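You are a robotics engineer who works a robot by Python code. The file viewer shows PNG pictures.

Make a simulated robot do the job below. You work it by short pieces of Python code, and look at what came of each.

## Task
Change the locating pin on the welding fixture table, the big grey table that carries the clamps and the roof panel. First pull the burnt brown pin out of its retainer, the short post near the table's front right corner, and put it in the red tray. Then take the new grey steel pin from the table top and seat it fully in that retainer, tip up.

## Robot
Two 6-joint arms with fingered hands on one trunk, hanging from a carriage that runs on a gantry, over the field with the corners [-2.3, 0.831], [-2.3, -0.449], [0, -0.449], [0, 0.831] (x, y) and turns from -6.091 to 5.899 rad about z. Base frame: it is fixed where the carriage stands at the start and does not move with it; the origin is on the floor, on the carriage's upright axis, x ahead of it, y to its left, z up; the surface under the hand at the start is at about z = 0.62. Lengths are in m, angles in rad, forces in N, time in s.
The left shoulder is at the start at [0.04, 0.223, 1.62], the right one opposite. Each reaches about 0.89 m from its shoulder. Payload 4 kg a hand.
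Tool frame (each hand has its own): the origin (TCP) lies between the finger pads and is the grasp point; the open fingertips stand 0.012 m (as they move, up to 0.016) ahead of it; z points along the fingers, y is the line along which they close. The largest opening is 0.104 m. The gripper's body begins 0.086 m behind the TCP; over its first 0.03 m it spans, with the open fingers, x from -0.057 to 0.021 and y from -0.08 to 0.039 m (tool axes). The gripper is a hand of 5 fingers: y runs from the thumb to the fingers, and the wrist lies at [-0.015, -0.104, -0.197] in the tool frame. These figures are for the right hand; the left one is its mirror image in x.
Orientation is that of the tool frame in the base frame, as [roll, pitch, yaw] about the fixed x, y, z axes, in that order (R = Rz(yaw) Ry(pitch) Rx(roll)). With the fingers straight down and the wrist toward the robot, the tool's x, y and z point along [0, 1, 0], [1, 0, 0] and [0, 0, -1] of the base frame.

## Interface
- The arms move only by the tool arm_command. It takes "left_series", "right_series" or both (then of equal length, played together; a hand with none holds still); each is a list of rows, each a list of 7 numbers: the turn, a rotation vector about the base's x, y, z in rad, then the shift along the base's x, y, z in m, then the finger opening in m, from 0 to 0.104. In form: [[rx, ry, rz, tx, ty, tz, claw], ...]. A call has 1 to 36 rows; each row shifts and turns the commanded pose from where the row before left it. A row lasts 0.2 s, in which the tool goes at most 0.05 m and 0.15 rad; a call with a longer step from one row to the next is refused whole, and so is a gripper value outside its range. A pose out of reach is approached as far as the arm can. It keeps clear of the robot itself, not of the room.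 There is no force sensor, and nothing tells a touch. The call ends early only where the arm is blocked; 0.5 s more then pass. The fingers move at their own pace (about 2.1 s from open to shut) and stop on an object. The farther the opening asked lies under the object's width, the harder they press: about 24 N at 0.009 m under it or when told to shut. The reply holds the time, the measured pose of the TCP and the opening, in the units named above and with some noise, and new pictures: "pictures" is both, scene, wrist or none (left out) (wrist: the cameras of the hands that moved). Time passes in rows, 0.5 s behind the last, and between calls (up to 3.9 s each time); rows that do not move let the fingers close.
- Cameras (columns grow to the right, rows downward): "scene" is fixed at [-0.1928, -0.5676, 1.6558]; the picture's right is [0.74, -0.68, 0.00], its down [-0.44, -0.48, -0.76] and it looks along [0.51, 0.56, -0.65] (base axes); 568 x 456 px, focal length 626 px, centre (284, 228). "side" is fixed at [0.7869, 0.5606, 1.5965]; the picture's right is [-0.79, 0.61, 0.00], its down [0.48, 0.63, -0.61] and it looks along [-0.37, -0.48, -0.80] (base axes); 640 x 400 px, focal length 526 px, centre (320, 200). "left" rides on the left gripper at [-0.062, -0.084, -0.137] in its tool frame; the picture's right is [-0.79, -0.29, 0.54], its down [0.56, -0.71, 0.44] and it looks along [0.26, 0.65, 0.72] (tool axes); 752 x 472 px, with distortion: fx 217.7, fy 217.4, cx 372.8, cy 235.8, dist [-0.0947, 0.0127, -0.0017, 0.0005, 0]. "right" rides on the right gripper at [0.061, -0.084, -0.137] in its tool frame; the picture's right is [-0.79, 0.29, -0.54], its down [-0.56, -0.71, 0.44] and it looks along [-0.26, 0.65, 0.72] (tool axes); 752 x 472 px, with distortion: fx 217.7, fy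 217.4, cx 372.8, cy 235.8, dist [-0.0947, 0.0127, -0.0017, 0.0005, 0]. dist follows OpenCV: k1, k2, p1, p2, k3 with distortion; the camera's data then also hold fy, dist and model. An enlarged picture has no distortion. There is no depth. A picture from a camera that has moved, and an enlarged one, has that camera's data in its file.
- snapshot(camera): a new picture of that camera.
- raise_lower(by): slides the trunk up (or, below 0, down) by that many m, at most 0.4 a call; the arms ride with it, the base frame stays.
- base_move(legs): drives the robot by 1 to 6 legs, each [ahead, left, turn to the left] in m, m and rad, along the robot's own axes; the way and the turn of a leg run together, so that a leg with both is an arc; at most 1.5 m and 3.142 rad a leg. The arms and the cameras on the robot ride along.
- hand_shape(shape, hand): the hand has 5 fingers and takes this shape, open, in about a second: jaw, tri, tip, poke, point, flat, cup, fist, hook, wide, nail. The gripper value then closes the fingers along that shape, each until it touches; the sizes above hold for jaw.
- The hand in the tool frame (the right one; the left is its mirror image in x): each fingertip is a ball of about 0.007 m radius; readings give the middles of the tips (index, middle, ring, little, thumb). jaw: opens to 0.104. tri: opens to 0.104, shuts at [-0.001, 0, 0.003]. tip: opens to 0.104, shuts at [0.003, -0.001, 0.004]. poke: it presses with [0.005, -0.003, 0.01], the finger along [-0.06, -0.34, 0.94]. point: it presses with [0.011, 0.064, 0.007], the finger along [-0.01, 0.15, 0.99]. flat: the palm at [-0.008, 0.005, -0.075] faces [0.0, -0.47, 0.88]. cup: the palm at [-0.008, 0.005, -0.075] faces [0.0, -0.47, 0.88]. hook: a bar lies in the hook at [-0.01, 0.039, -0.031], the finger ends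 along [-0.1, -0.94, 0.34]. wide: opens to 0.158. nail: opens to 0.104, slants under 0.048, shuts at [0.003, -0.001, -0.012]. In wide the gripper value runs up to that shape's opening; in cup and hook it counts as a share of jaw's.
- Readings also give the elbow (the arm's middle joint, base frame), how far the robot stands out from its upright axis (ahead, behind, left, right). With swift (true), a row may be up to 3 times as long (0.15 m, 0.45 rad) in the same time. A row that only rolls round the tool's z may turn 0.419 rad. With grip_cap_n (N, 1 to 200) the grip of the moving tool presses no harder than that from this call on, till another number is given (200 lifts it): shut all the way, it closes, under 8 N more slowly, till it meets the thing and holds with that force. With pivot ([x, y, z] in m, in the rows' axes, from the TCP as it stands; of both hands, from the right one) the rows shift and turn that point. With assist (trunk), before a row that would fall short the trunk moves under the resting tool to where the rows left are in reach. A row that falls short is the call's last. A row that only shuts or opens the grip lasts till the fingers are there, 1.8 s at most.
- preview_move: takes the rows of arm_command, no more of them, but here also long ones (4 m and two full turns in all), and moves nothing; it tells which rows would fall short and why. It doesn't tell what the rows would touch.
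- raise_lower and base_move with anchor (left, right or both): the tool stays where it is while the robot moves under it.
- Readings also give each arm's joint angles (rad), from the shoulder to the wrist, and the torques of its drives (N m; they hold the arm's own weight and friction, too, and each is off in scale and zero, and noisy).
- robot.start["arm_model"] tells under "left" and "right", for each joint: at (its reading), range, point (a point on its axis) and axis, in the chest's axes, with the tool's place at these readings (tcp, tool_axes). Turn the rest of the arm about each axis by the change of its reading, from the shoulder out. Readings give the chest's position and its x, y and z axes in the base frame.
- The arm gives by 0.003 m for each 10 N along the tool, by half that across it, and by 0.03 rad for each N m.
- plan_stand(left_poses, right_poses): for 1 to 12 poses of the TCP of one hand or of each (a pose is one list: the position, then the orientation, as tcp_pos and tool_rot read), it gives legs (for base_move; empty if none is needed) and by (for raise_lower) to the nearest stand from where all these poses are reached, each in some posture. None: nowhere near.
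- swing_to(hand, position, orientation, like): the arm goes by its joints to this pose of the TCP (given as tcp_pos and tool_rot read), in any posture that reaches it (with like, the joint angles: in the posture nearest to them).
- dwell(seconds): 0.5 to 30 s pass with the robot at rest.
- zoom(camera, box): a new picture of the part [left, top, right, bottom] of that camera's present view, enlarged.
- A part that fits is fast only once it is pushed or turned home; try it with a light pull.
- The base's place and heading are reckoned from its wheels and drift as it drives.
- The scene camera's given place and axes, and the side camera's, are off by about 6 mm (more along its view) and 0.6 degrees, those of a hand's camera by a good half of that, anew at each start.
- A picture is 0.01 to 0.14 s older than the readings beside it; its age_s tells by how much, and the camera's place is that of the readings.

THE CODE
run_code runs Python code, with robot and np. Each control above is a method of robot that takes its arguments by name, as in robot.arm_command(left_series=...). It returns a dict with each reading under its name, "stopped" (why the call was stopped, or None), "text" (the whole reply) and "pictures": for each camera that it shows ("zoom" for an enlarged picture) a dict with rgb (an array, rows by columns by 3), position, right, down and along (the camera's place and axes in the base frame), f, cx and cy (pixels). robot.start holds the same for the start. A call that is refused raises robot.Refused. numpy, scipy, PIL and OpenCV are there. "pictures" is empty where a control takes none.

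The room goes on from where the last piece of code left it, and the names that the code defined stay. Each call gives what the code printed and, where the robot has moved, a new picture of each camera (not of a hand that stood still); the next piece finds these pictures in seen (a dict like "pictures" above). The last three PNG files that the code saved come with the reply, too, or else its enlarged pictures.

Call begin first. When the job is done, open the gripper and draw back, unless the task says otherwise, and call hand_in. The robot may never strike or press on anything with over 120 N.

Request:
begin()

```text
The code runs in /workdir/runs/start0.
clock: 0.0
left_tcp_pos: [0.4872, 0.386, 0.9514]
left_tool_rot: [-3.142, 0.0, 1.57]
left_grip_width: 0.1038
left_shape: jaw
left_fingertips: [[-0.0112, 0.058, 0.0026], [0.0103, 0.0594, 0.0038], [0.0313, 0.0598, -0.0002], [0.0551, 0.0547, -0.0181], [-0.0003, -0.0585, 0.0019]]
left_joint angles: [0.138, 0.227, 0.0, 1.063, 0.368, -0.574, -0.201]
left_joint torques: [9.84, 6.67, 0.34, 6.82, -0.53, 0.69, 0.1]
left_elbow: [0.1163, 0.2987, 1.2949]
right_tcp_pos: [0.5991, -0.1667, 0.9511]
right_tool_rot: [-3.141, -0.002, 1.572]
right_grip_width: 0.1036
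right_shape: jaw
right_fingertips: [[0.0109, 0.058, 0.003], [-0.0104, 0.0588, 0.0042], [-0.0313, 0.0592, 0.0], [-0.0552, 0.0546, -0.0174], [0.0004, -0.0582, 0.0026]]
right_joint angles: [0.723, 0.031, 0.0, 0.04, -2.861, 0.12, 2.861]
right_joint torques: [16.7, -3.48, -0.76, 6.16, 0.64, -0.73, 0.24]
right_elbow: [0.2923, -0.2376, 1.3816]
trunk travel left (down, up): [-0.793, 0.007]
robot x, y, heading: [0.0012, 0.0022, -0.001]
stands out: [0.676, 0.094, 0.449, 0.289]
chest position: [0.0001, -0.0001, 1.6194]
chest axes: [[1.0, 0.0, 0.0], [0.0, 1.0, 0.0], [0.0, 0.0, 1.0]]
at 0 s; pictures: scene, right, left, side
```

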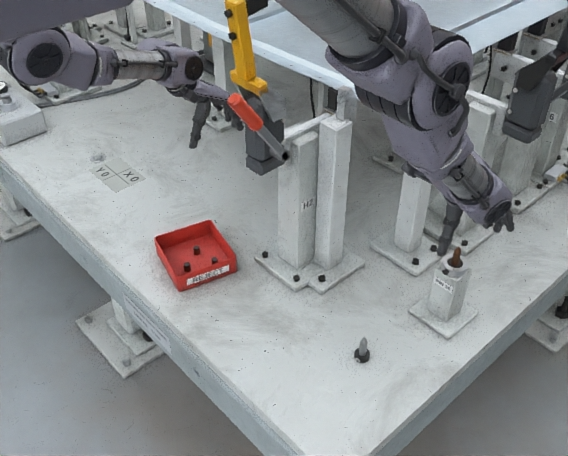

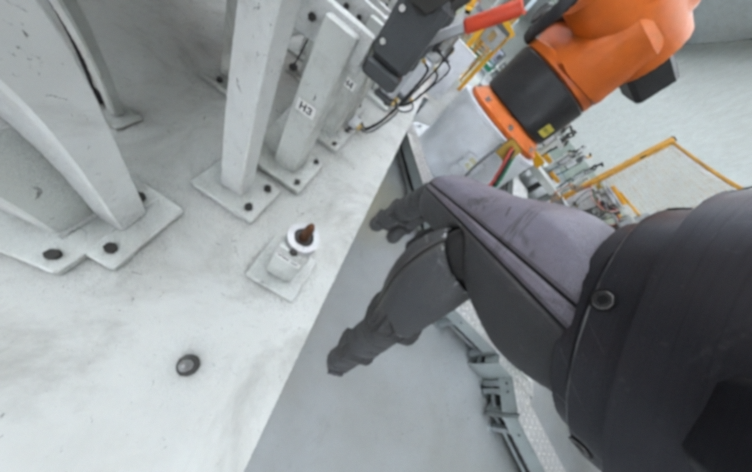

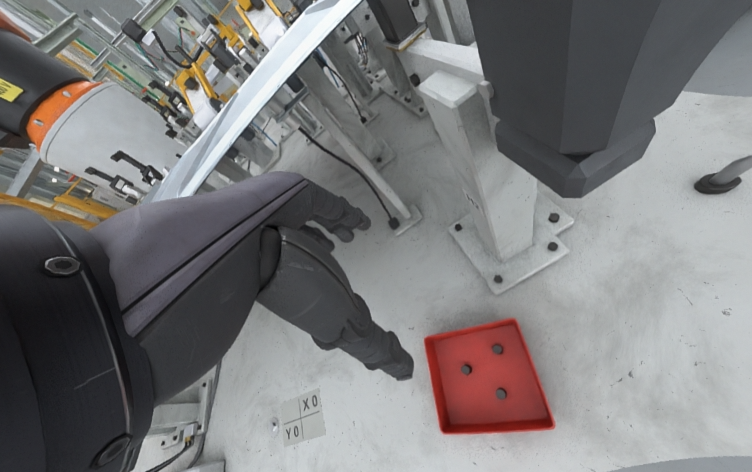

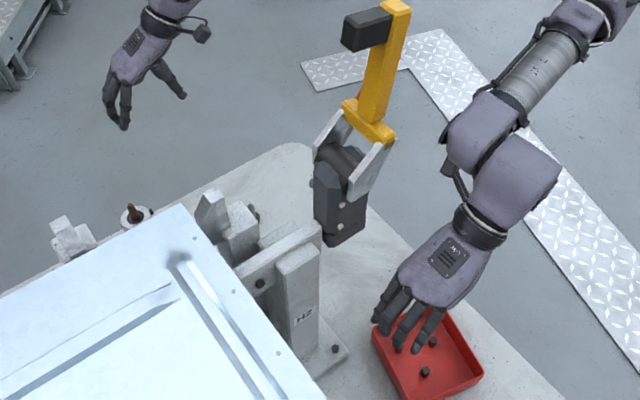

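```python
from PIL import Image
import json
def save(p,name): Image.fromarray(p['rgb']).save(name)
S=robot.start
print(S.keys())
for k,p in S['pictures'].items():
    print(k,{a:b for a,b in p.items() if a!='rgb'})
print(S['arm_model'])
z1=robot.zoom(camera='scene',box=[400,230,500,345]); save(z1['pictures']['zoom'],'a.png')
z2=robot.zoom(camera='scene',box=[325,315,400,380]); save(z2['pictures']['zoom'],'b.png')
z3=robot.zoom(camera='right',box=[235,200,345,310]); save(z3['pictures']['zoom'],'c.png')
print(z3['text'])
print({a:b for a,b in z3['pictures']['zoom'].items() if a!='rgb'})
```

```text
dict_keys(['stopped', 'text', 'clock', 'left_tcp_pos', 'left_tool_rot', 'left_grip_width', 'left_shape', 'left_fingertips', 'left_joint angles', 'left_joint torques', 'left_elbow', 'right_tcp_pos', 'right_tool_rot', 'right_grip_width', 'right_shape', 'right_fingertips', 'right_joint angles', 'right_joint torques', 'right_elbow', 'trunk travel left (down, up)', 'robot x, y, heading', 'stands out', 'chest position', 'chest axes', 'pictures', 'arm_model'])
scene {'position': array([-0.1928, -0.5676,  1.6558]), 'right': array([ 0.7369, -0.676 ,  0.    ]), 'down': array([-0.4394, -0.4789, -0.76  ]), 'along': array([ 0.5138,  0.56  , -0.6499]), 'f': 626.4, 'cx': 284.0, 'cy': 228.0, 'age_s': 0.038}
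right {'position': array([ 0.5152, -0.1064,  1.0872]), 'right': array([ 0.2901, -0.7893,  0.5412]), 'down': array([-0.7048, -0.5588, -0.4372]), 'along': array([ 0.6474, -0.2546, -0.7183]), 'f': 217.7, 'cx': 372.8, 'cy': 235.8, 'fy': 217.4, 'dist': array([-0.0947,  0.0127, -0.0017,  0.0005,  0.    ]), 'model': 'radial', 'age_s': 0.023}
left {'position': array([0.4016, 0.3254, 1.0884]), 'right': array([-0.2878, -0.7901, -0.5411]), 'down': array([-0.7058,  0.5569, -0.4379]), 'along': array([ 0.6473,  0.2559, -0.718 ]), 'f': 217.7, 'cx': 372.8, 'cy': 235.8, 'fy': 217.4, 'dist': array([-0.0947,  0.0127, -0.0017,  0.0005,  0.    ]), 'model': 'radial', 'age_s': 0.05}
side {'position': array([0.7869, 0.5606, 1.5965]), 'right': array([-0.7943,  0.6075,  0.    ]), 'down': array([ 0.4836,  0.6323, -0.6052]), 'along': array([-0.3677, -0.4807, -0.796 ]), 'f': 526.0, 'cx': 320.0, 'cy': 200.0, 'age_s': 0.043}
{'left': {'at': [0.13753, 0.22602, 0.0, 1.06273, 0.36757, -0.57421, -0.20089], 'range': [[-1.15192, 2.96706], [-0.40143, 2.56563], [0.0, 0.0], [0.03491, 2.51327], [-2.86234, 2.86234], [-2.00713, 2.00713], [-3.00197, 3.00197]], 'point': [[0.04, 0.1524, 0.0], [0.04, 0.223, 0.0], [0.0538, 0.2461, -0.0996], [0.116, 0.3001, -0.328], [0.1969, 0.3168, -0.3902], [0.3823, 0.401, -0.4712], [0.4154, 0.4011, -0.5151]], 'axis': [[0.0, -1.0, 0.0], [0.9906, 0.0, 0.1371], [0.0, 0.0, 0.0], [0.0307, -0.9746, -0.222], [-0.9304, -0.1091, 0.35], [0.1599, -0.9798, 0.1199], [-0.6021, -0.0006, 0.7984]], 'slides': [False, False, False, False, False, False, False], 'tcp': [0.4868, 0.3862, -0.6684], 'tool_axes': [[-0.0006, 1.0, 0.0003], [1.0, 0.0006, 0.0003], [0.0003, 0.0003, -1.0]]}, 'right': {'at': [0.72239, 0.03072, 0.0, 0.03997, -2.86007, 0.1206, 2.85972], 'range': [[-1.15192, 2.96706], [-0.40143, 2.56563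], [0.0, 0.0], [0.03491, 2.51327], [-2.86234, 2.86234], [-2.00713, 2.00713], [-3.00197, 3.00197]], 'point': [[0.04, -0.1523, 0.0], [0.04, -0.223, 0.0], [0.1082, -0.2262, -0.0774], [0.2901, -0.2336, -0.238], [0.3365, -0.2366, -0.3304], [0.4953, -0.183, -0.4715], [0.5284, -0.1828, -0.5154]], 'axis': [[0.0, -1.0, 0.0], [-0.7502, 0.0, -0.6612], [0.0, 0.0, 0.0], [-0.0203, -0.9995, 0.0231], [0.6904, -0.0307, -0.7228], [0.2204, 0.9605, 0.1697], [0.6025, 0.0028, -0.7981]], 'slides': [False, False, False, False, False, False, False], 'tcp': [0.5999, -0.1674, -0.6687], 'tool_axes': [[-0.0016, 1.0, 0.0023], [1.0, 0.0016, 0.0009], [0.0009, 0.0023, -1.0]]}}
4.07 times; it has an f, cx and cy of its own
{'position': array([ 0.5152, -0.1064,  1.0872]), 'right': array([ 0.2901, -0.7893,  0.5412]), 'down': array([-0.7048, -0.5588, -0.4372]), 'along': array([ 0.6474, -0.2546, -0.7183]), 'f': 885.7, 'cx': 728.7, 'cy': 151.4, 'age_s': 0.023}
at 0 s; pictures: a.png, b.png, c.png
```

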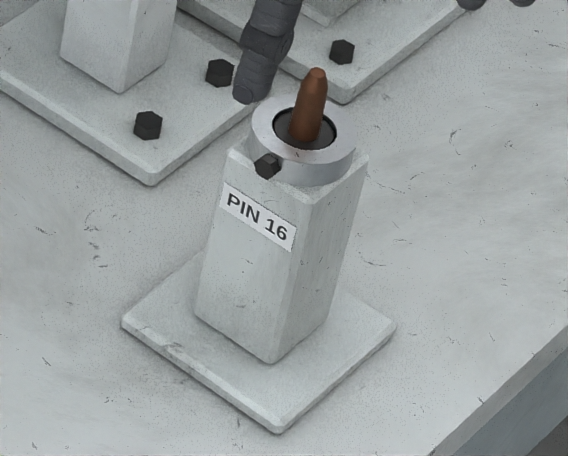

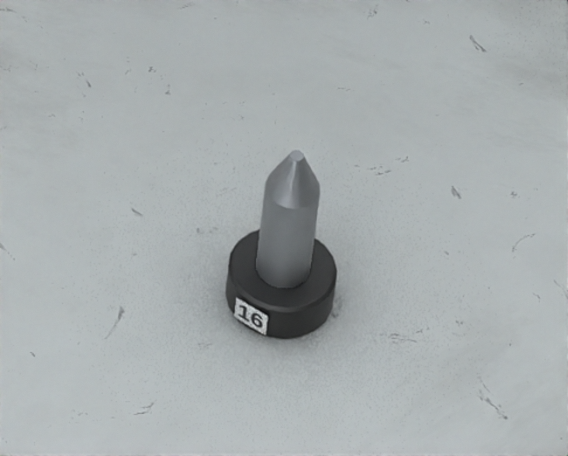

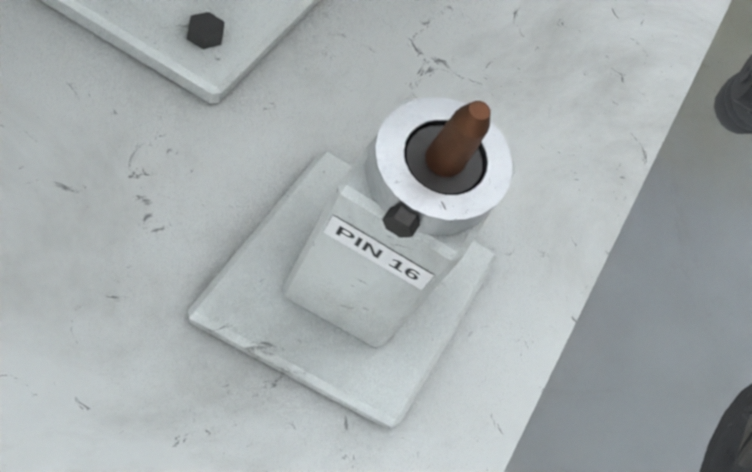

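```python
import cv2
from scipy.spatial.transform import Rotation as Rot
np.set_printoptions(precision=4,suppress=True)
def ray(p,u,v):
    if 'dist' in p and p['dist'] is not None:
        K=np.array([[p['f'],0,p['cx']],[0,p.get('fy',p['f']),p['cy']],[0,0,1]])
        x,y=cv2.undistortPointsIter(np.array([[[u,v]]],float),K,np.array(p['dist']),None,None,(3,100,1e-9))[0,0]
    else:
        x=(u-p['cx'])/p['f'];y=(v-p['cy'])/p['f']
    d=x*np.array(p['right'])+y*np.array(p['down'])+np.array(p['along'])
    return np.array(p['position']),d/np.linalg.norm(d)
def proj(p,X):
    d=np.array(X)-p['position']
    x,y,z=d@p['right'],d@p['down'],d@p['along']
    x/=z;y/=z
    if 'dist' in p and p['dist'] is not None:
        k1,k2,p1,p2,k3=p['dist'];r2=x*x+y*y;c=1+k1*r2+k2*r2*r2+k3*r2**3
        x,y=x*c+2*p1*x*y+p2*(r2+2*x*x),y*c+p1*(r2+2*y*y)+2*p2*x*y
    return np.array([p['f']*x+p['cx'],p.get('fy',p['f'])*y+p['cy']])
def tri(*rays):
    A=np.zeros((3,3));b=np.zeros(3)
    for o,d in rays:
        M=np.eye(3)-np.outer(d,d);A+=M;b+=M@o
    X=np.linalg.solve(A,b)
    return X,[round(float(np.linalg.norm(np.cross(X-o,d))),4) for o,d in rays]
def onz(r,z):
    o,d=r;return o+d*(z-o[2])/d[2]
Z1,Z2,Z3=[z['pictures']['zoom'] for z in (z1,z2,z3)]
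Z4=robot.zoom(camera='side',box=[95,185,175,245])['pictures']['zoom']; save(Z4,'a.png')
Z5=robot.zoom(camera='right',box=[150,335,230,395])['pictures']['zoom']; save(Z5,'b.png')
Z6=robot.zoom(camera='left',box=[400,300,580,450])['pictures']['zoom']; save(Z6,'c.png')
print('old tip',tri(ray(Z1,317,72),ray(Z3,479,111)))
print('old base',tri(ray(Z1,305,131),ray(Z3,446,157)))
print('plate corner',tri(ray(Z1,278,432),ray(Z3,392,427)),tri(ray(Z1,122,324),ray(Z3,189,320)))
```

```text
old tip (array([ 0.7247, -0.1069,  0.7828]), [0.0041, 0.0041])
old base (array([ 0.7267, -0.1069,  0.7381]), [0.0035, 0.0035])
plate corner (array([ 0.6622, -0.1651,  0.5923]), [0.0018, 0.0018]) (array([ 0.6645, -0.0535,  0.586 ]), [0.0003, 0.0003])
at 0 s; pictures: a.png, b.png, c.png
```

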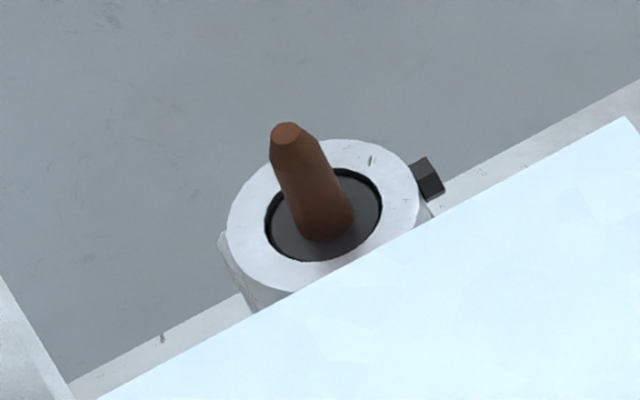

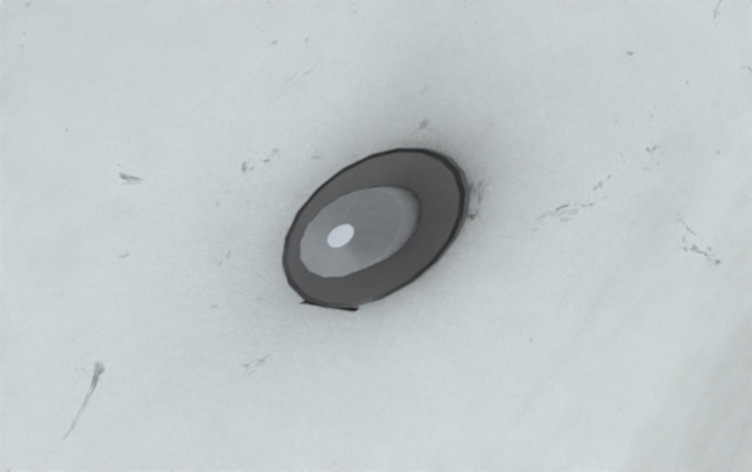

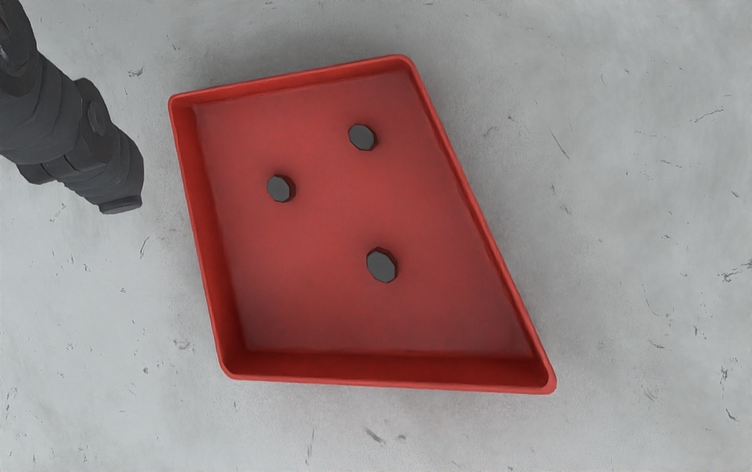

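```python
print('old tip',tri(ray(Z1,317,72),ray(Z3,479,111),ray(Z4,286,133)))
print('old tip',tri(ray(Z3,479,111),ray(Z4,286,133)), tri(ray(Z1,317,72),ray(Z4,286,133)))
print('old base',tri(ray(Z1,305,129),ray(Z3,446,157),ray(Z4,323,215)))
print('new tip',tri(ray(Z2,297,156),ray(Z5,341,236)))
print('new base',tri(ray(Z2,283,270),ray(Z5,374,227)))
Z7=robot.zoom(camera='scene',box=[140,205,255,300])['pictures']['zoom']; save(Z7,'a.png')
Z8=robot.zoom(camera='side',box=[350,290,510,400])['pictures']['zoom']; save(Z8,'b.png')
Z9=robot.zoom(camera='scene',box=[170,0,400,200])['pictures']['zoom']; save(Z9,'c.png')
```

```text
old tip (array([ 0.7088, -0.1145,  0.8056]), [0.0091, 0.0069, 0.0082])
old tip (array([ 0.7101, -0.1112,  0.8158]), [0.0044, 0.0044]) (array([ 0.7067, -0.1194,  0.8032]), [0.0074, 0.0074])
old base (array([ 0.7094, -0.1151,  0.7654]), [0.009, 0.0073, 0.0084])
new tip (array([ 0.484 , -0.069 ,  0.6587]), [0.002, 0.002])
new base (array([ 0.4838, -0.0691,  0.6066]), [0.0022, 0.0022])
at 0 s; pictures: a.png, b.png, c.png
```

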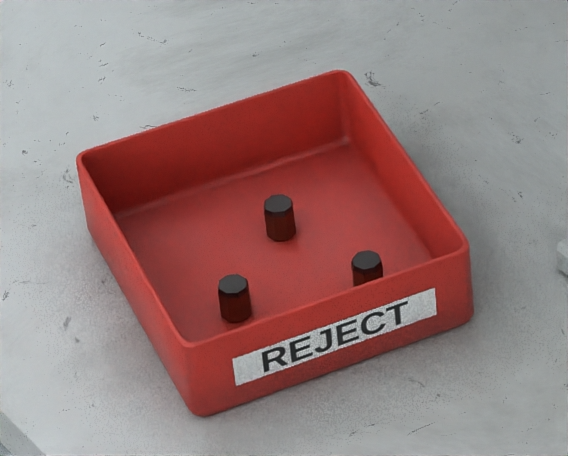

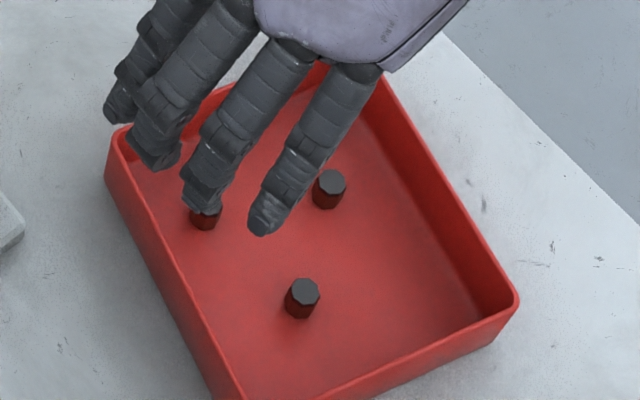

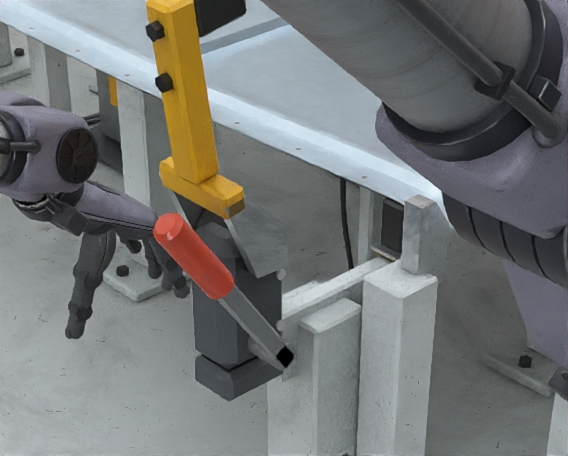

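```python
P=S['pictures']
print('tray pegs', tri(ray(Z7,279,202),ray(Z8,302,290),ray(Z6,279,188)), tri(ray(Z7,233,283),ray(Z8,329,181),ray(Z6,381,265)), tri(ray(Z7,367,259),ray(Z6,361,137)))
print('tray corners',tri(ray(Z7,79,156),ray(Z8,518,303),ray(Z6,226,376)), tri(ray(Z7,345,71),ray(Z6,170,98)),tri(ray(Z7,468,248),ray(Z8,115,130),ray(Z6,410,56)),tri(ray(Z7,188,347),ray(Z6,555,391)))
sc,sd,rc,lc=P['scene'],P['side'],P['right'],P['left']
print('clamp body bottom',tri(ray(sc,262,176),ray(sd,331,247)))
print('yellow base',tri(ray(sc,262,86),ray(sd,385,139)))
print('red handle top',tri(ray(sc,235,99),ray(sd,357,95)))
print('roof corner',tri(ray(sc,352,89),ray(sd,182,204)))
print('post top',tri(ray(sc,347,89),ray(sd,211,195)))
for n,(u,v) in dict(tc=(255,470),a=(568,285),b=(365,456),c=(305,456),d=(0,160),H2=(297,291),H2b=(255,258),H2c=(322,293),H2d=(364,263),e=(416,276),f=(371,244)).items(): print(n,onz(ray(sc,u,v),0.62))
print(tri(ray(sc,297,290),ray(lc,496,293)))
```

```text
tray pegs (array([0.4214, 0.4157, 0.6235]), [0.004, 0.0079, 0.0078]) (array([0.3682, 0.3819, 0.6231]), [0.0032, 0.0077, 0.0067]) (array([0.4304, 0.3582, 0.6137]), [0.0008, 0.0008])
tray corners (array([0.35  , 0.4894, 0.6511]), [0.0042, 0.0077, 0.0102]) (array([0.5029, 0.4694, 0.628 ]), [0.0008, 0.0008]) (array([0.4529, 0.2975, 0.6523]), [0.0046, 0.0053, 0.0056]) (array([0.309 , 0.3409, 0.6462]), [0.0025, 0.0025])
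clamp body bottom (array([0.4959, 0.2304, 0.8967]), [0.0134, 0.0134])
yellow base (array([0.4578, 0.2308, 1.1163]), [0.0206, 0.0206])
red handle top (array([0.408 , 0.1802, 1.1267]), [0.0209, 0.0209])
roof corner (array([0.6729, 0.1546, 1.0671]), [0.0165, 0.0165])
post top (array([0.6455, 0.1577, 1.0713]), [0.0051, 0.0051])
tc [ 0.1474 -0.1216  0.62  ]
a [ 0.971  -0.2652  0.62  ]
b [ 0.3093 -0.2341  0.62  ]
c [ 0.2304 -0.1618  0.62  ]
d [0.2223 1.1091 0.62  ]
H2 [0.4987 0.1423 0.62  ]
H2b [0.4994 0.2902 0.62  ]
H2c [0.5362 0.0994 0.62  ]
H2d [0.6799 0.101  0.62  ]
e [ 0.7366 -0.0105  0.62  ]
f [0.7434 0.1348 0.62  ]
(array([0.5895, 0.2783, 0.4405]), [0.0316, 0.0316])
at 0 s; pictures: none, as the robot has not moved
```

```python
last=S
def Rm(rpy): return Rot.from_euler('xyz',rpy).as_matrix()
RD=np.array([[0,1,0],[1,0,0],[0,0,-1.]]).T
def Rz(a): return Rot.from_euler('z',a).as_matrix()
def pose(h='right',r=None):
    r=r or last
    return np.array(r[h+'_tcp_pos']),Rm(r[h+'_tool_rot'])
grip={'left':0.104,'right':0.104}
def rows_to(h,p=None,R=None,g=None,step=0.03,astep=0.1,d=None):
    p0,R0=pose(h)
    dp=np.array(d,float) if d is not None else (np.zeros(3) if p is None else np.array(p)-p0)
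    rv=np.zeros(3) if R is None else Rot.from_matrix(R@R0.T).as_rotvec()
    n=int(max(1,np.ceil(np.linalg.norm(dp)/step),np.ceil(np.linalg.norm(rv)/astep)))
    g=grip[h] if g is None else g
    return [list(map(float,[*(rv/n),*(dp/n),g])) for _ in range(n)]
def rep(r,h='right'):
    print(h,'pos',r[h+'_tcp_pos'],'rot',r[h+'_tool_rot'],'w',r[h+'_grip_width'],'q',r[h+'_joint angles'],'elbow',r[h+'_elbow'],'chest',r['chest position'],'stopped',r['stopped'])
def run(h,rows,quiet=False,**kw):
    global last
    for i in range(0,len(rows),36):
        last=robot.arm_command(**{h+'_series':rows[i:i+36]},**kw)
        grip[h]=rows[i:i+36][-1][6]
        if last['stopped']: print(last['text']);break
    if not quiet: rep(last,h)
    return last
def move(h,p=None,R=None,g=None,step=0.03,astep=0.1,d=None,**kw):
    return run(h,rows_to(h,p,R,g,step,astep,d),**kw)
print(robot.preview_move(left_series=rows_to('left',[0.27,0.45,1.0])+rows_to('left',d=[0,0,0.2]))['text'])
print(robot.plan_stand(right_poses=[[0.71,-0.115,0.78,-3.1416,0,1.57],[0.71,-0.115,0.88,-3.1416,0,1.57],[0.484,-0.069,0.63,-3.1416,0,1.57]])['text'])
```

```text
left hand would fall short: row 13, 14, 15 (row 13: the arm can't take that pose from this posture; short by 0.017 m and 0.0 rad; the last pose is in reach with the trunk moved by -0.55 m; with assist the robot looks for a place from which the rows are in reach)
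left fingertips at the last pose, as now bent (base frame): [[0.327, 0.439, 1.197], [0.328, 0.46, 1.196], [0.328, 0.481, 1.2], [0.324, 0.505, 1.218], [0.21, 0.45, 1.198]]
legs: [[0.0, 0.0, 0.524]]
by: -0.4
at 0 s; pictures: scene, side
```

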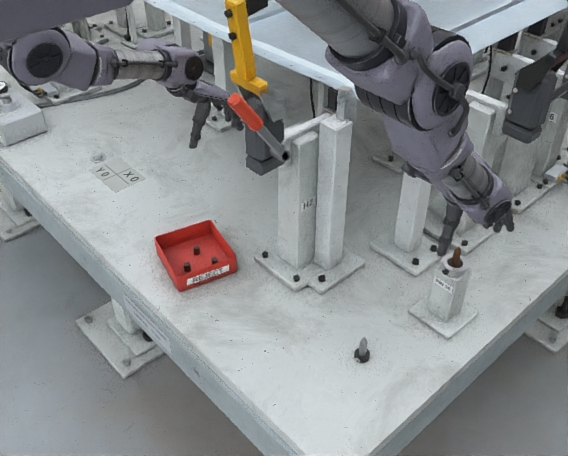

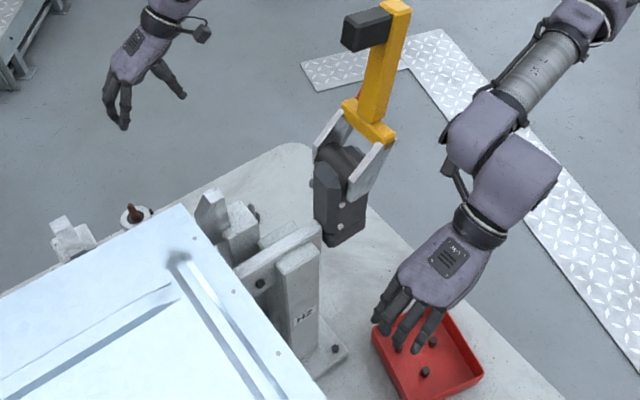

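```python
from scipy.optimize import least_squares
AM=S['arm_model']
def fk(h,q,pts=False):
    m=AM[h];R=np.eye(3);t=np.zeros(3);PP=[]
    for i in range(7):
        a=np.array(m['axis'][i]);p=np.array(m['point'][i])
        PP.append(R@p+t)
        if np.linalg.norm(a)<.5: continue
        Ri=Rot.from_rotvec(a/np.linalg.norm(a)*(q[i]-m['at'][i])).as_matrix()
        t=R@(p-Ri@p)+t;R=R@Ri
    T=R@np.array(m['tcp'])+t;RR=R@np.array(m['tool_axes']).T
    return (T,RR,np.array(PP)) if pts else (T,RR)
idx=[0,1,3,4,5,6]
def ik(h,p,R,stand,q0=None):
    # stand = x,y,heading,chest z
    Rb=Rz(stand[2]);pc=Rb.T@(np.array(p)-np.array([stand[0],stand[1],stand[3]]));Rc=Rb.T@R
    rg=np.array(AM[h]['range'])[idx]
    q0=np.array(AM[h]['at'] if q0 is None else q0,float)
    def f(x):
        q=np.zeros(7);q[idx]=x;T,RR=fk(h,q)
        return np.r_[T-pc,0.2*Rot.from_matrix(RR@Rc.T).as_rotvec()]
    s=least_squares(f,np.clip(q0[idx],rg[:,0]+1e-3,rg[:,1]-1e-3),bounds=(rg[:,0],rg[:,1]),max_nfev=60)
    q=np.zeros(7);q[idx]=s.x
    PP=fk(h,q,True)[2]@Rb.T+np.array([stand[0],stand[1],stand[3]])
    return q,np.linalg.norm(s.fun),PP
def iks(h,p,R,stand,n=12):
    rg=np.array(AM[h]['range']);out=[];rs=np.random.RandomState(0)
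    for k in range(n):
        q,e,PP=ik(h,p,R,stand,rs.uniform(rg[:,0],rg[:,1]))
        if e<2e-3 and not any(np.abs(q-o[0]).max()<0.05 for o in out): out.append((q,PP[3]))
    return out
for cz in (1.35,1.25,1.15):
  for p in ([0.6,-0.167,0.95],[0.71,-0.115,0.78],[0.71,-0.115,0.88],[0.484,-0.069,0.64]):
    print(cz,p,iks('right',p,RD,(0,0,0,cz)))
```

```text
1.35 [0.6, -0.167, 0.95] [(array([ 0.4048, -0.276 ,  0.    ,  1.552 , -0.2772, -1.3118,  0.0052]), array([ 0.1982, -0.1293,  1.0576]))]
1.35 [0.71, -0.115, 0.78] []
1.35 [0.71, -0.115, 0.88] [(array([ 0.7831, -0.2541,  0.    ,  0.6432, -0.3487, -0.8161,  0.2796]), array([ 0.2964, -0.1366,  1.1353]))]
1.35 [0.484, -0.069, 0.64] [(array([ 0.2233, -0.2829,  0.    ,  0.5642, -1.1239, -0.2862,  0.9889]), array([ 0.1427, -0.127 ,  1.0345]))]
1.25 [0.6, -0.167, 0.95] [(array([ 0.5385, -0.3116,  0.    ,  1.6888, -0.3096, -1.576 , -0.0361]), array([ 0.234 , -0.1176,  0.9844]))]
1.25 [0.71, -0.115, 0.78] [(array([ 0.7831, -0.2541,  0.    ,  0.6432, -0.3487, -0.8161,  0.2796]), array([ 0.2964, -0.1366,  1.0353]))]
1.25 [0.71, -0.115, 0.88] [(array([ 0.7799, -0.2896,  0.    ,  0.979 , -0.3168, -1.1388,  0.1762]), array([ 0.2934, -0.1248,  1.0368]))]
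1.25 [0.484, -0.069, 0.64] []
1.15 [0.6, -0.167, 0.95] [(array([ 0.733 , -0.3251,  0.    ,  1.7331, -0.3337, -1.8118, -0.0532]), array([ 0.2807, -0.1131,  0.9279]))]
1.15 [0.71, -0.115, 0.78] [(array([ 0.7799, -0.2896,  0.    ,  0.979 , -0.3168, -1.1388,  0.1762]), array([ 0.2934, -0.1248,  0.9368]))]
1.15 [0.71, -0.115, 0.88] [(array([ 0.8805, -0.3122,  0.    ,  1.1244, -0.309 , -1.38  ,  0.1354]), array([ 0.3118, -0.1174,  0.9648]))]
1.15 [0.484, -0.069, 0.64] []
at 0 s; pictures: none, as the robot has not moved
```

```python
q=np.array(last['left_joint angles'])
for x in np.linspace(0.487,0.0,9):
    q,e,PP=ik('left',[x,0.42,0.93],RD,(0,0,0,1.62),q);print(round(x,2),q,round(e,4),PP[3])
print(robot.preview_move(left_series=rows_to('left',[0.0,0.42,0.93]))['text'])
for st in [(0,0.1,0,1.22),(0,0.17,0,1.22),(0,0.0,0.4,1.22)]:
  for p in ([0.6,-0.167,0.95],[0.71,-0.115,0.78],[0.71,-0.115,0.88],[0.484,-0.069,0.64],[0.484,-0.069,0.85]):
    print(st,p,iks('right',p,RD,st,6))
```

```text
0.49 [ 0.2273  0.2741  0.      0.8584  0.5539 -0.4896 -0.3858] 0.0 [0.1442 0.3161 1.3041]
0.43 [-0.0001  0.3045  0.      1.1203  0.5145 -0.5083 -0.2717] 0.0 [0.0703 0.3262 1.2918]
0.37 [-0.1921  0.3351  0.      1.2933  0.4989 -0.478  -0.1973] 0.0 [0.0077 0.3362 1.2953]
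0.3 [-0.3665  0.3626  0.      1.4122  0.4868 -0.4137 -0.1399] 0.0 [-0.047   0.3451  1.3088]
0.24 [-0.5266  0.3838  0.      1.4885  0.4748 -0.3235 -0.0971] 0.0 [-0.0941  0.3518  1.3289]
0.18 [-0.6714  0.3963  0.      1.5285  0.471  -0.2152 -0.0767] 0.0 [-0.1337  0.3558  1.3526]
0.12 [-0.7989  0.4014  0.      1.5418  0.5149 -0.1001 -0.1142] 0.0 [-0.1658  0.3574  1.3774]
0.06 [-0.9125  0.4222  0.      1.5643  0.8187 -0.0071 -0.3965] 0.0 [-0.1897  0.364   1.404 ]
0.0 [-1.0143  0.4717  0.      1.6018  1.3497  0.0466 -0.88  ] 0.0083 [-0.2042  0.3793  1.4324]
left hand would fall short: row 17 (row 17: the arm can't take that pose from this posture; short by 0.029 m and 0.0 rad; another posture of the arm reaches the last pose; with assist the robot looks for a place from which the rows are in reach)
left fingertips at the last pose, as now bent (base frame): [[0.057, 0.409, 0.926], [0.058, 0.43, 0.925], [0.058, 0.451, 0.929], [0.054, 0.475, 0.947], [-0.06, 0.42, 0.927]]
(0, 0.1, 0, 1.22) [0.6, -0.167, 0.95] [(array([ 0.5871, -0.0114,  0.    ,  1.7693, -0.0114, -1.7108, -0.0023]), array([ 0.2558, -0.1191,  0.9503]))]
(0, 0.1, 0, 1.22) [0.71, -0.115, 0.78] [(array([ 0.7364, -0.0988,  0.    ,  0.8905, -0.1181, -0.9849,  0.0744]), array([ 0.2924, -0.0891,  0.9866]))]
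(0, 0.1, 0, 1.22) [0.71, -0.115, 0.88] [(array([ 0.7832, -0.1106,  0.    ,  1.1319, -0.1146, -1.2721,  0.0491]), array([ 0.3027, -0.085 ,  0.999 ]))]
(0, 0.1, 0, 1.22) [0.484, -0.069, 0.64] [(array([ 0.0062, -0.2574,  0.    ,  1.4908, -0.2743, -0.8541,  0.0269]), array([ 0.0723, -0.0354,  0.8874]))]
(0, 0.1, 0, 1.22) [0.484, -0.069, 0.85] []
(0, 0.17, 0, 1.22) [0.6, -0.167, 0.95] [(array([ 0.5776,  0.2114,  0.    ,  1.7565,  0.2124, -1.6843,  0.039 ]), array([ 0.2491, -0.1252,  0.9547]))]
(0, 0.17, 0, 1.22) [0.71, -0.115, 0.78] [(array([ 0.7567,  0.2406,  0.    ,  0.8046, -2.844 ,  0.9405,  2.9355]), array([ 0.2914, -0.135 ,  0.9978])), (array([ 0.7487,  0.0256,  0.    ,  0.8855,  0.0306, -0.9888, -0.0195]), array([ 0.2963, -0.0618,  0.9886]))]
(0, 0.17, 0, 1.22) [0.71, -0.115, 0.88] [(array([ 0.7969,  0.2697,  0.    ,  1.0584, -2.8578,  1.2285,  3.0018]), array([ 0.2983, -0.1447,  1.0099])), (array([ 0.7907,  0.0287,  0.    ,  1.1323,  0.0297, -1.2775, -0.0128]), array([ 0.3058, -0.0629,  0.9996]))]
(0, 0.17, 0, 1.22) [0.484, -0.069, 0.64] [(array([ 0.0037, -0.082 ,  0.    ,  1.5351, -0.0843, -0.8932,  0.0037]), array([ 0.0715, -0.0248,  0.8772]))]
(0, 0.17, 0, 1.22) [0.484, -0.069, 0.85] [(array([ 0.1461,  0.4066,  0.    ,  2.0306, -2.7862,  1.4992, -2.9648]), array([ 0.116 , -0.1891,  0.9118])), (array([ 0.1449, -0.1433,  0.    ,  2.0795, -0.1255, -1.5744, -0.0696]), array([ 0.1191, -0.0039,  0.8874]))]
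(0, 0.0, 0.4, 1.22) [0.6, -0.167, 0.95] [(array([-0.6856,  2.184 ,  0.    ,  2.2229,  0.5343, -0.7671,  2.0662]), array([ 0.3703, -0.391 ,  1.3541]))]
(0, 0.0, 0.4, 1.22) [0.71, -0.115, 0.78] [(array([ 0.4169,  0.167 ,  0.    ,  1.381 , -0.0778, -1.1971,  0.3855]), array([ 0.298 , -0.1782,  0.922 ]))]
(0, 0.0, 0.4, 1.22) [0.71, -0.115, 0.88] [(array([ 0.5097,  0.5198,  0.    ,  1.5222, -2.8578,  1.4299, -2.8069]), array([ 0.3488, -0.2802,  0.9741])), (array([ 0.5063,  0.1935,  0.    ,  1.5753, -0.0441, -1.4778,  0.349 ]), array([ 0.3247, -0.1767,  0.9394]))]
(0, 0.0, 0.4, 1.22) [0.484, -0.069, 0.64] [(array([-0.1729, -0.1643,  0.    ,  1.6416, -0.4625, -0.8814,  0.5099]), array([ 0.0755, -0.1491,  0.8804]))]
(0, 0.0, 0.4, 1.22) [0.484, -0.069, 0.85] [(array([-0.0108, -0.3186,  0.    ,  2.2098, -0.4908, -1.5242,  0.1435]), array([ 0.1063, -0.0802,  0.8929]))]
at 0 s; pictures: scene, side
```

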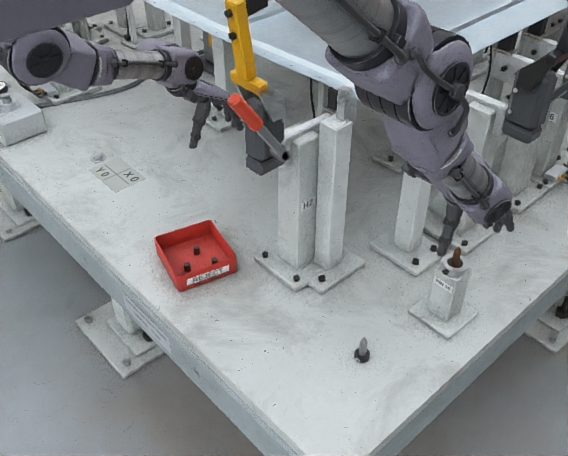

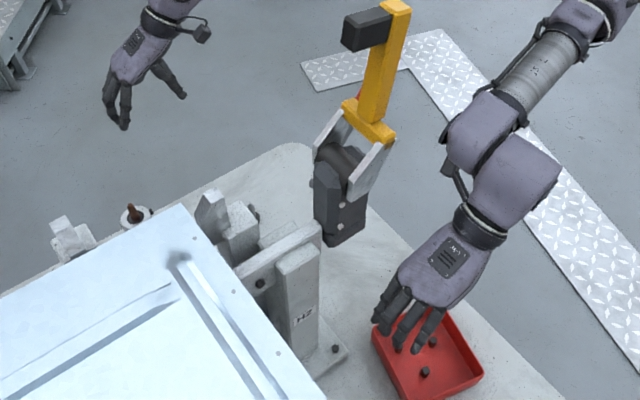

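```python
def stand(r=None):
    r=r or last
    c=r['chest position'];ax=np.array(r['chest axes'])
    return (c[0],c[1],np.arctan2(ax[0][1],ax[0][0]),c[2])
def jrows(h,q1,n,show=True):
    q0=np.array(last[h+'_joint angles']);st=stand();Rb=Rz(st[2]);rows=[]
    T0,R0=fk(h,q0)
    for k in range(1,n+1):
        T,R=fk(h,q0+(np.array(q1)-q0)*k/n)
        rows.append(list(map(float,[*(Rb@Rot.from_matrix(R@R0.T).as_rotvec()),*(Rb@(T-T0)),grip[h]])));T0,R0=T,R
        if show and k%3==0: print(k,Rb@T+[st[0],st[1],st[3]])
    return rows
move('left',[0.27,0.42,0.94],step=0.035)
rows=jrows('left',[-0.85,0.2,0,1.25,0.1,-0.55,0],15)
pv=robot.preview_move(left_series=rows);print(pv['text'])
```

```text
left pos [0.268, 0.4208, 0.9394] rot [3.14, 0.0, 1.57] w 0.1037 q [-0.483, 0.391, 0.0, 1.503, 0.452, -0.377, -0.068] elbow [-0.083, 0.3558, 1.3244] chest [0.0001, -0.0001, 1.6194] stopped None
3 [0.1895 0.4182 0.9048]
6 [0.1043 0.4131 0.8799]
9 [0.0162 0.4063 0.8659]
12 [-0.0734  0.3976  0.8633]
15 [-0.1627  0.3873  0.8721]
every row is in reach
left fingertips at the last pose, as now bent (base frame): [[-0.125, 0.377, 0.828], [-0.124, 0.398, 0.828], [-0.12, 0.419, 0.833], [-0.109, 0.441, 0.85], [-0.206, 0.385, 0.913]]
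at 2 s; pictures: scene, left, side
```

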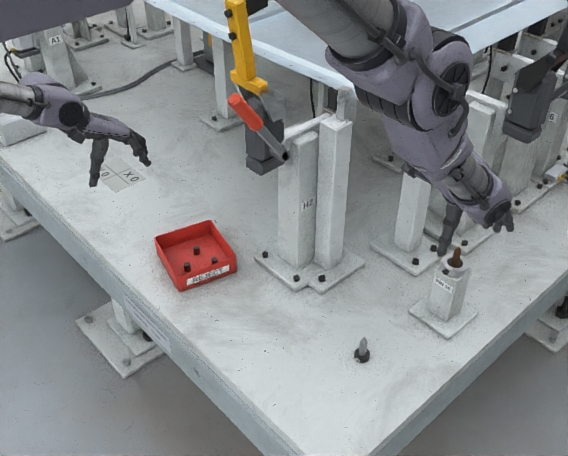

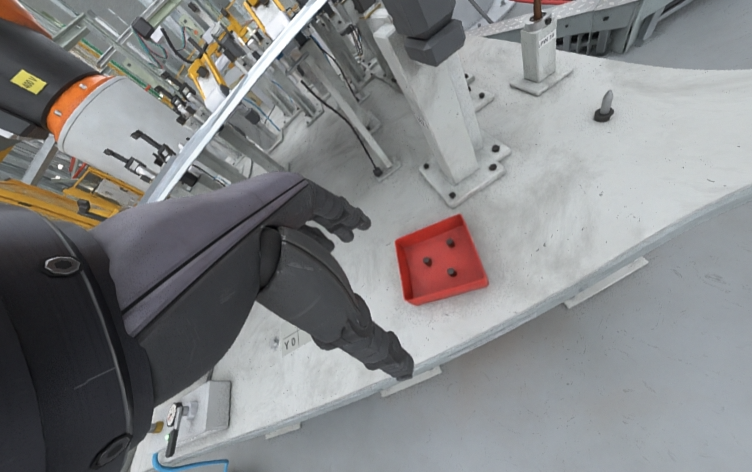

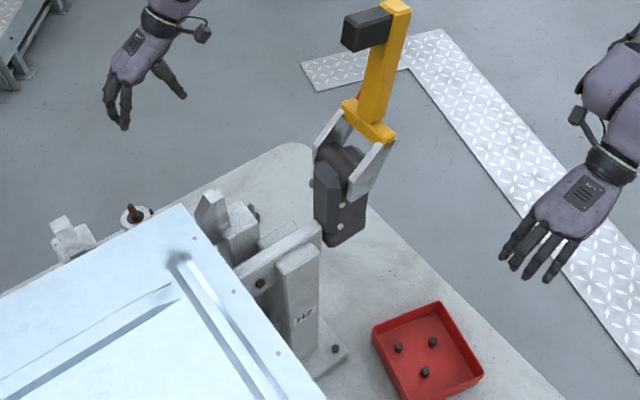

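```python
run('left',rows[:11])
print(iks('right',[0.47,-0.25,1.02],RD,stand(),8))
q,e,PP=ik('right',[0.47,-0.25,1.02],RD,stand(),[0,0,0,1.3,0,-0.7,0]);print(q,e)
q0=np.array(last['right_joint angles'])
for s in np.linspace(0,1,9):
    print(fk('right',q0+(q-q0)*s)[0]+[0,0,1.62])
```

```text
left pos [-0.0438, 0.3997, 0.8625] rot [-2.557, -0.077, 1.548] w 0.1037 q [-0.75, 0.251, 0.0, 1.319, 0.199, -0.51, -0.019] elbow [-0.1673, 0.3097, 1.3537] chest [0.0001, -0.0001, 1.6194] stopped None
[(array([-0.0291, -0.0526,  0.    ,  1.5097, -0.0554, -0.835 ,  0.0043]), array([ 0.0604, -0.205 ,  1.2751]))]
[-0.0291 -0.0526  0.      1.5097 -0.0554 -0.835   0.0043] 1.2220515197744767e-10
[ 0.6004 -0.1677  0.9517]
[ 0.6473 -0.1755  0.9887]
[ 0.6722 -0.2041  1.0276]
[ 0.6716 -0.2448  1.0571]
[ 0.6478 -0.2854  1.0696]
[ 0.6076 -0.3129  1.064 ]
[ 0.5598 -0.3174  1.0464]
[ 0.5124 -0.2954  1.0278]
[ 0.4699 -0.2499  1.0206]
at 5 s; pictures: scene, left, side
```

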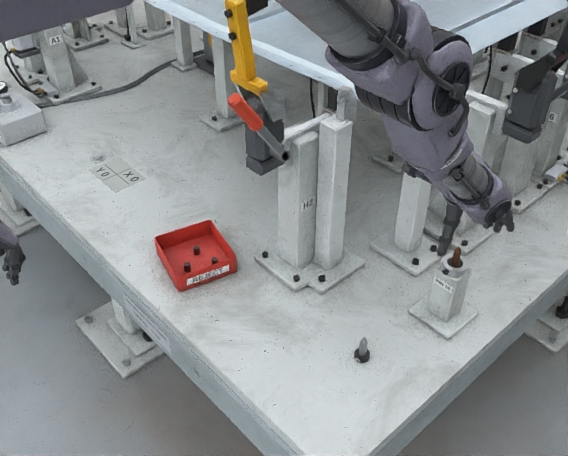

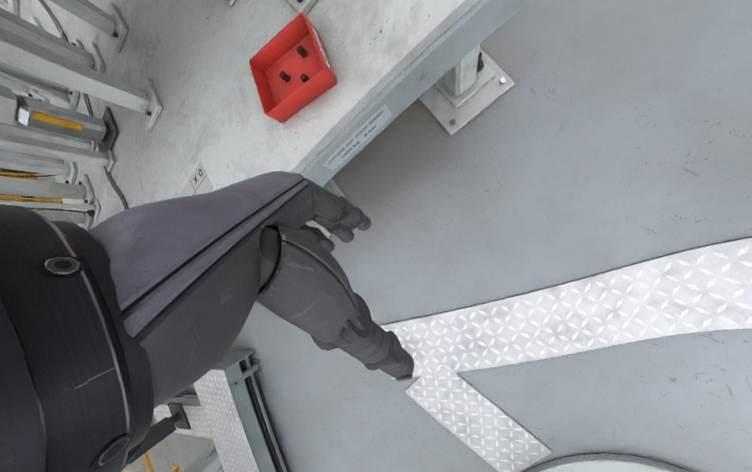

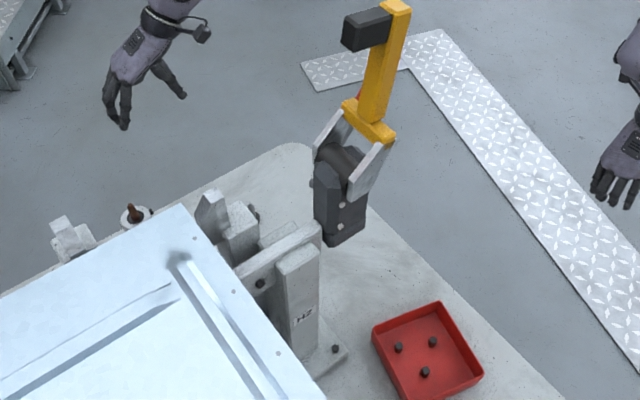

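```python
last=robot.swing_to(hand='right',position=[0.47,-0.25,1.02],orientation=[-np.pi,0,np.pi/2],like=list(map(float,q)));rep(last)
move('right',[0.55,-0.2,0.97],RD)
last=robot.raise_lower(by=-0.2,anchor='right');rep(last);rep(last,'left')
```

```text
right pos [0.4696, -0.2492, 1.0199] rot [-3.14, 0.002, 1.57] w 0.1037 q [-0.028, -0.054, 0.0, 1.506, -0.059, -0.834, 0.009] elbow [0.0589, -0.2033, 1.2726] chest [0.0001, -0.0002, 1.6193] stopped None
right pos [0.5499, -0.2018, 0.9694] rot [3.14, -0.004, 1.569] w 0.1037 q [0.278, -0.124, 0.0, 0.927, -0.215, -0.565, 0.141] elbow [0.1611, -0.1788, 1.2962] chest [-0.0, -0.0001, 1.6193] stopped None
right pos [0.55, -0.2021, 0.9699] rot [3.138, -0.006, 1.569] w 0.1037 q [0.206, -0.188, 0.0, 1.593, -0.183, -1.15, -0.002] elbow [0.1388, -0.1609, 1.1255] chest [-0.0009, 0.0005, 1.4511] stopped None
left pos [-0.0443, 0.4012, 0.6949] rot [-2.558, -0.076, 1.548] w 0.1037 q [-0.752, 0.251, 0.0, 1.321, 0.199, -0.511, -0.021] elbow [-0.1654, 0.3108, 1.1887] chest [-0.0009, 0.0005, 1.4511] stopped None
at 13 s; pictures: scene, right, left, side
```

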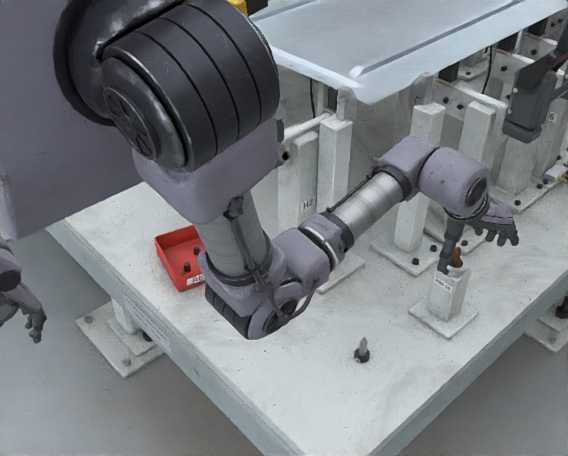

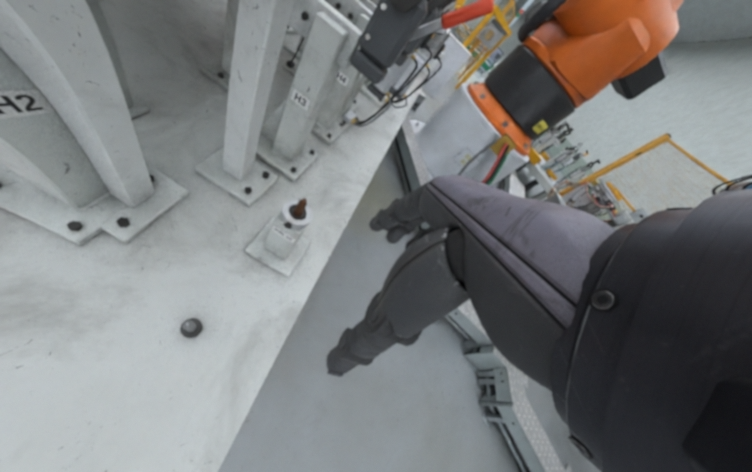

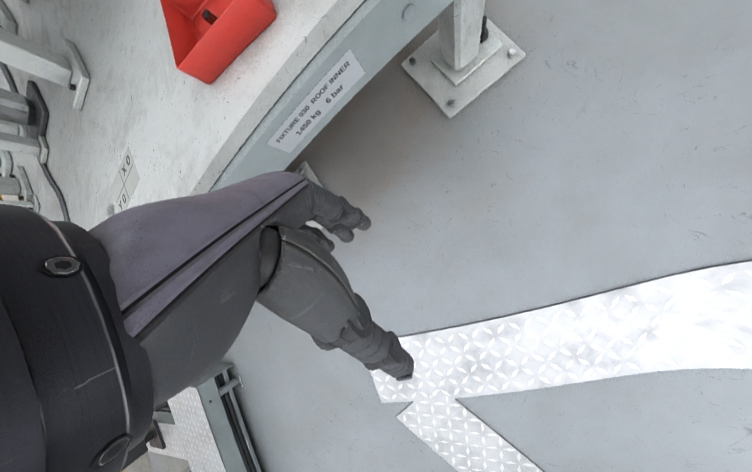

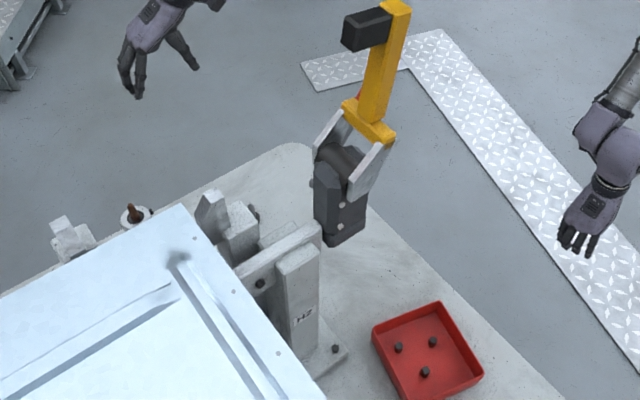

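```python
print(last['text'][:300])
last=robot.base_move(legs=[[0,0.12,0]],anchor='right');rep(last);print(last['text'][:300])
move('right',[0.6,-0.17,0.93],RD)
last=robot.raise_lower(by=-0.2,anchor='right');rep(last);print(last['text'][:300])
```

```text
clock: 13.3
left_tcp_pos: [-0.0443, 0.4012, 0.6949]
left_tool_rot: [-2.558, -0.076, 1.548]
left_grip_width: 0.1037
left_shape: jaw
left_fingertips: [[-0.0112, 0.058, 0.0026], [0.0103, 0.0594, 0.0038], [0.0313, 0.0598, -0.0002], [0.0551, 0.0547, -0.0181], [-0.0003, -0.0585, 0.0019]]
left_joint angles
right pos [0.5522, -0.1994, 0.9697] rot [3.138, -0.006, 1.569] w 0.1037 q [0.204, 0.141, 0.0, 1.6, 0.143, -1.157, 0.009] elbow [0.1388, -0.151, 1.1237] chest [-0.0009, 0.1223, 1.4513] stopped None
clock: 16.2
left_tcp_pos: [-0.044, 0.5223, 0.6965]
left_tool_rot: [-2.558, -0.077, 1.549]
left_grip_width: 0.1037
left_shape: jaw
left_fingertips: [[-0.0112, 0.058, 0.0026], [0.0103, 0.0594, 0.0038], [0.0313, 0.0598, -0.0002], [0.0551, 0.0547, -0.0181], [-0.0003, -0.0585, 0.0019]]
left_joint angles:
right pos [0.5991, -0.1718, 0.9314] rot [-3.136, 0.0, 1.569] w 0.1037 q [0.349, 0.047, 0.0, 1.288, 0.052, -0.997, -0.014] elbow [0.1862, -0.1168, 1.1384] chest [-0.0005, 0.1211, 1.4511] stopped None
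right pos [0.5989, -0.1721, 0.9319] rot [-3.136, 0.002, 1.569] w 0.1037 q [0.499, 0.068, 0.0, 1.723, 0.065, -1.581, 0.01] elbow [0.2267, -0.127, 0.9654] chest [-0.0003, 0.1218, 1.2526] stopped None
clock: 21.1
left_tcp_pos: [-0.0448, 0.5216, 0.495]
left_tool_rot: [-2.557, -0.077, 1.546]
left_grip_width: 0.1037
left_shape: jaw
left_fingertips: [[-0.0112, 0.058, 0.0026], [0.0103, 0.0594, 0.0038], [0.0313, 0.0598, -0.0002], [0.0551, 0.0547, -0.0181], [-0.0003, -0.0585, 0.0019]]
left_joint angles:
at 21 s; pictures: scene, right, left, side
```

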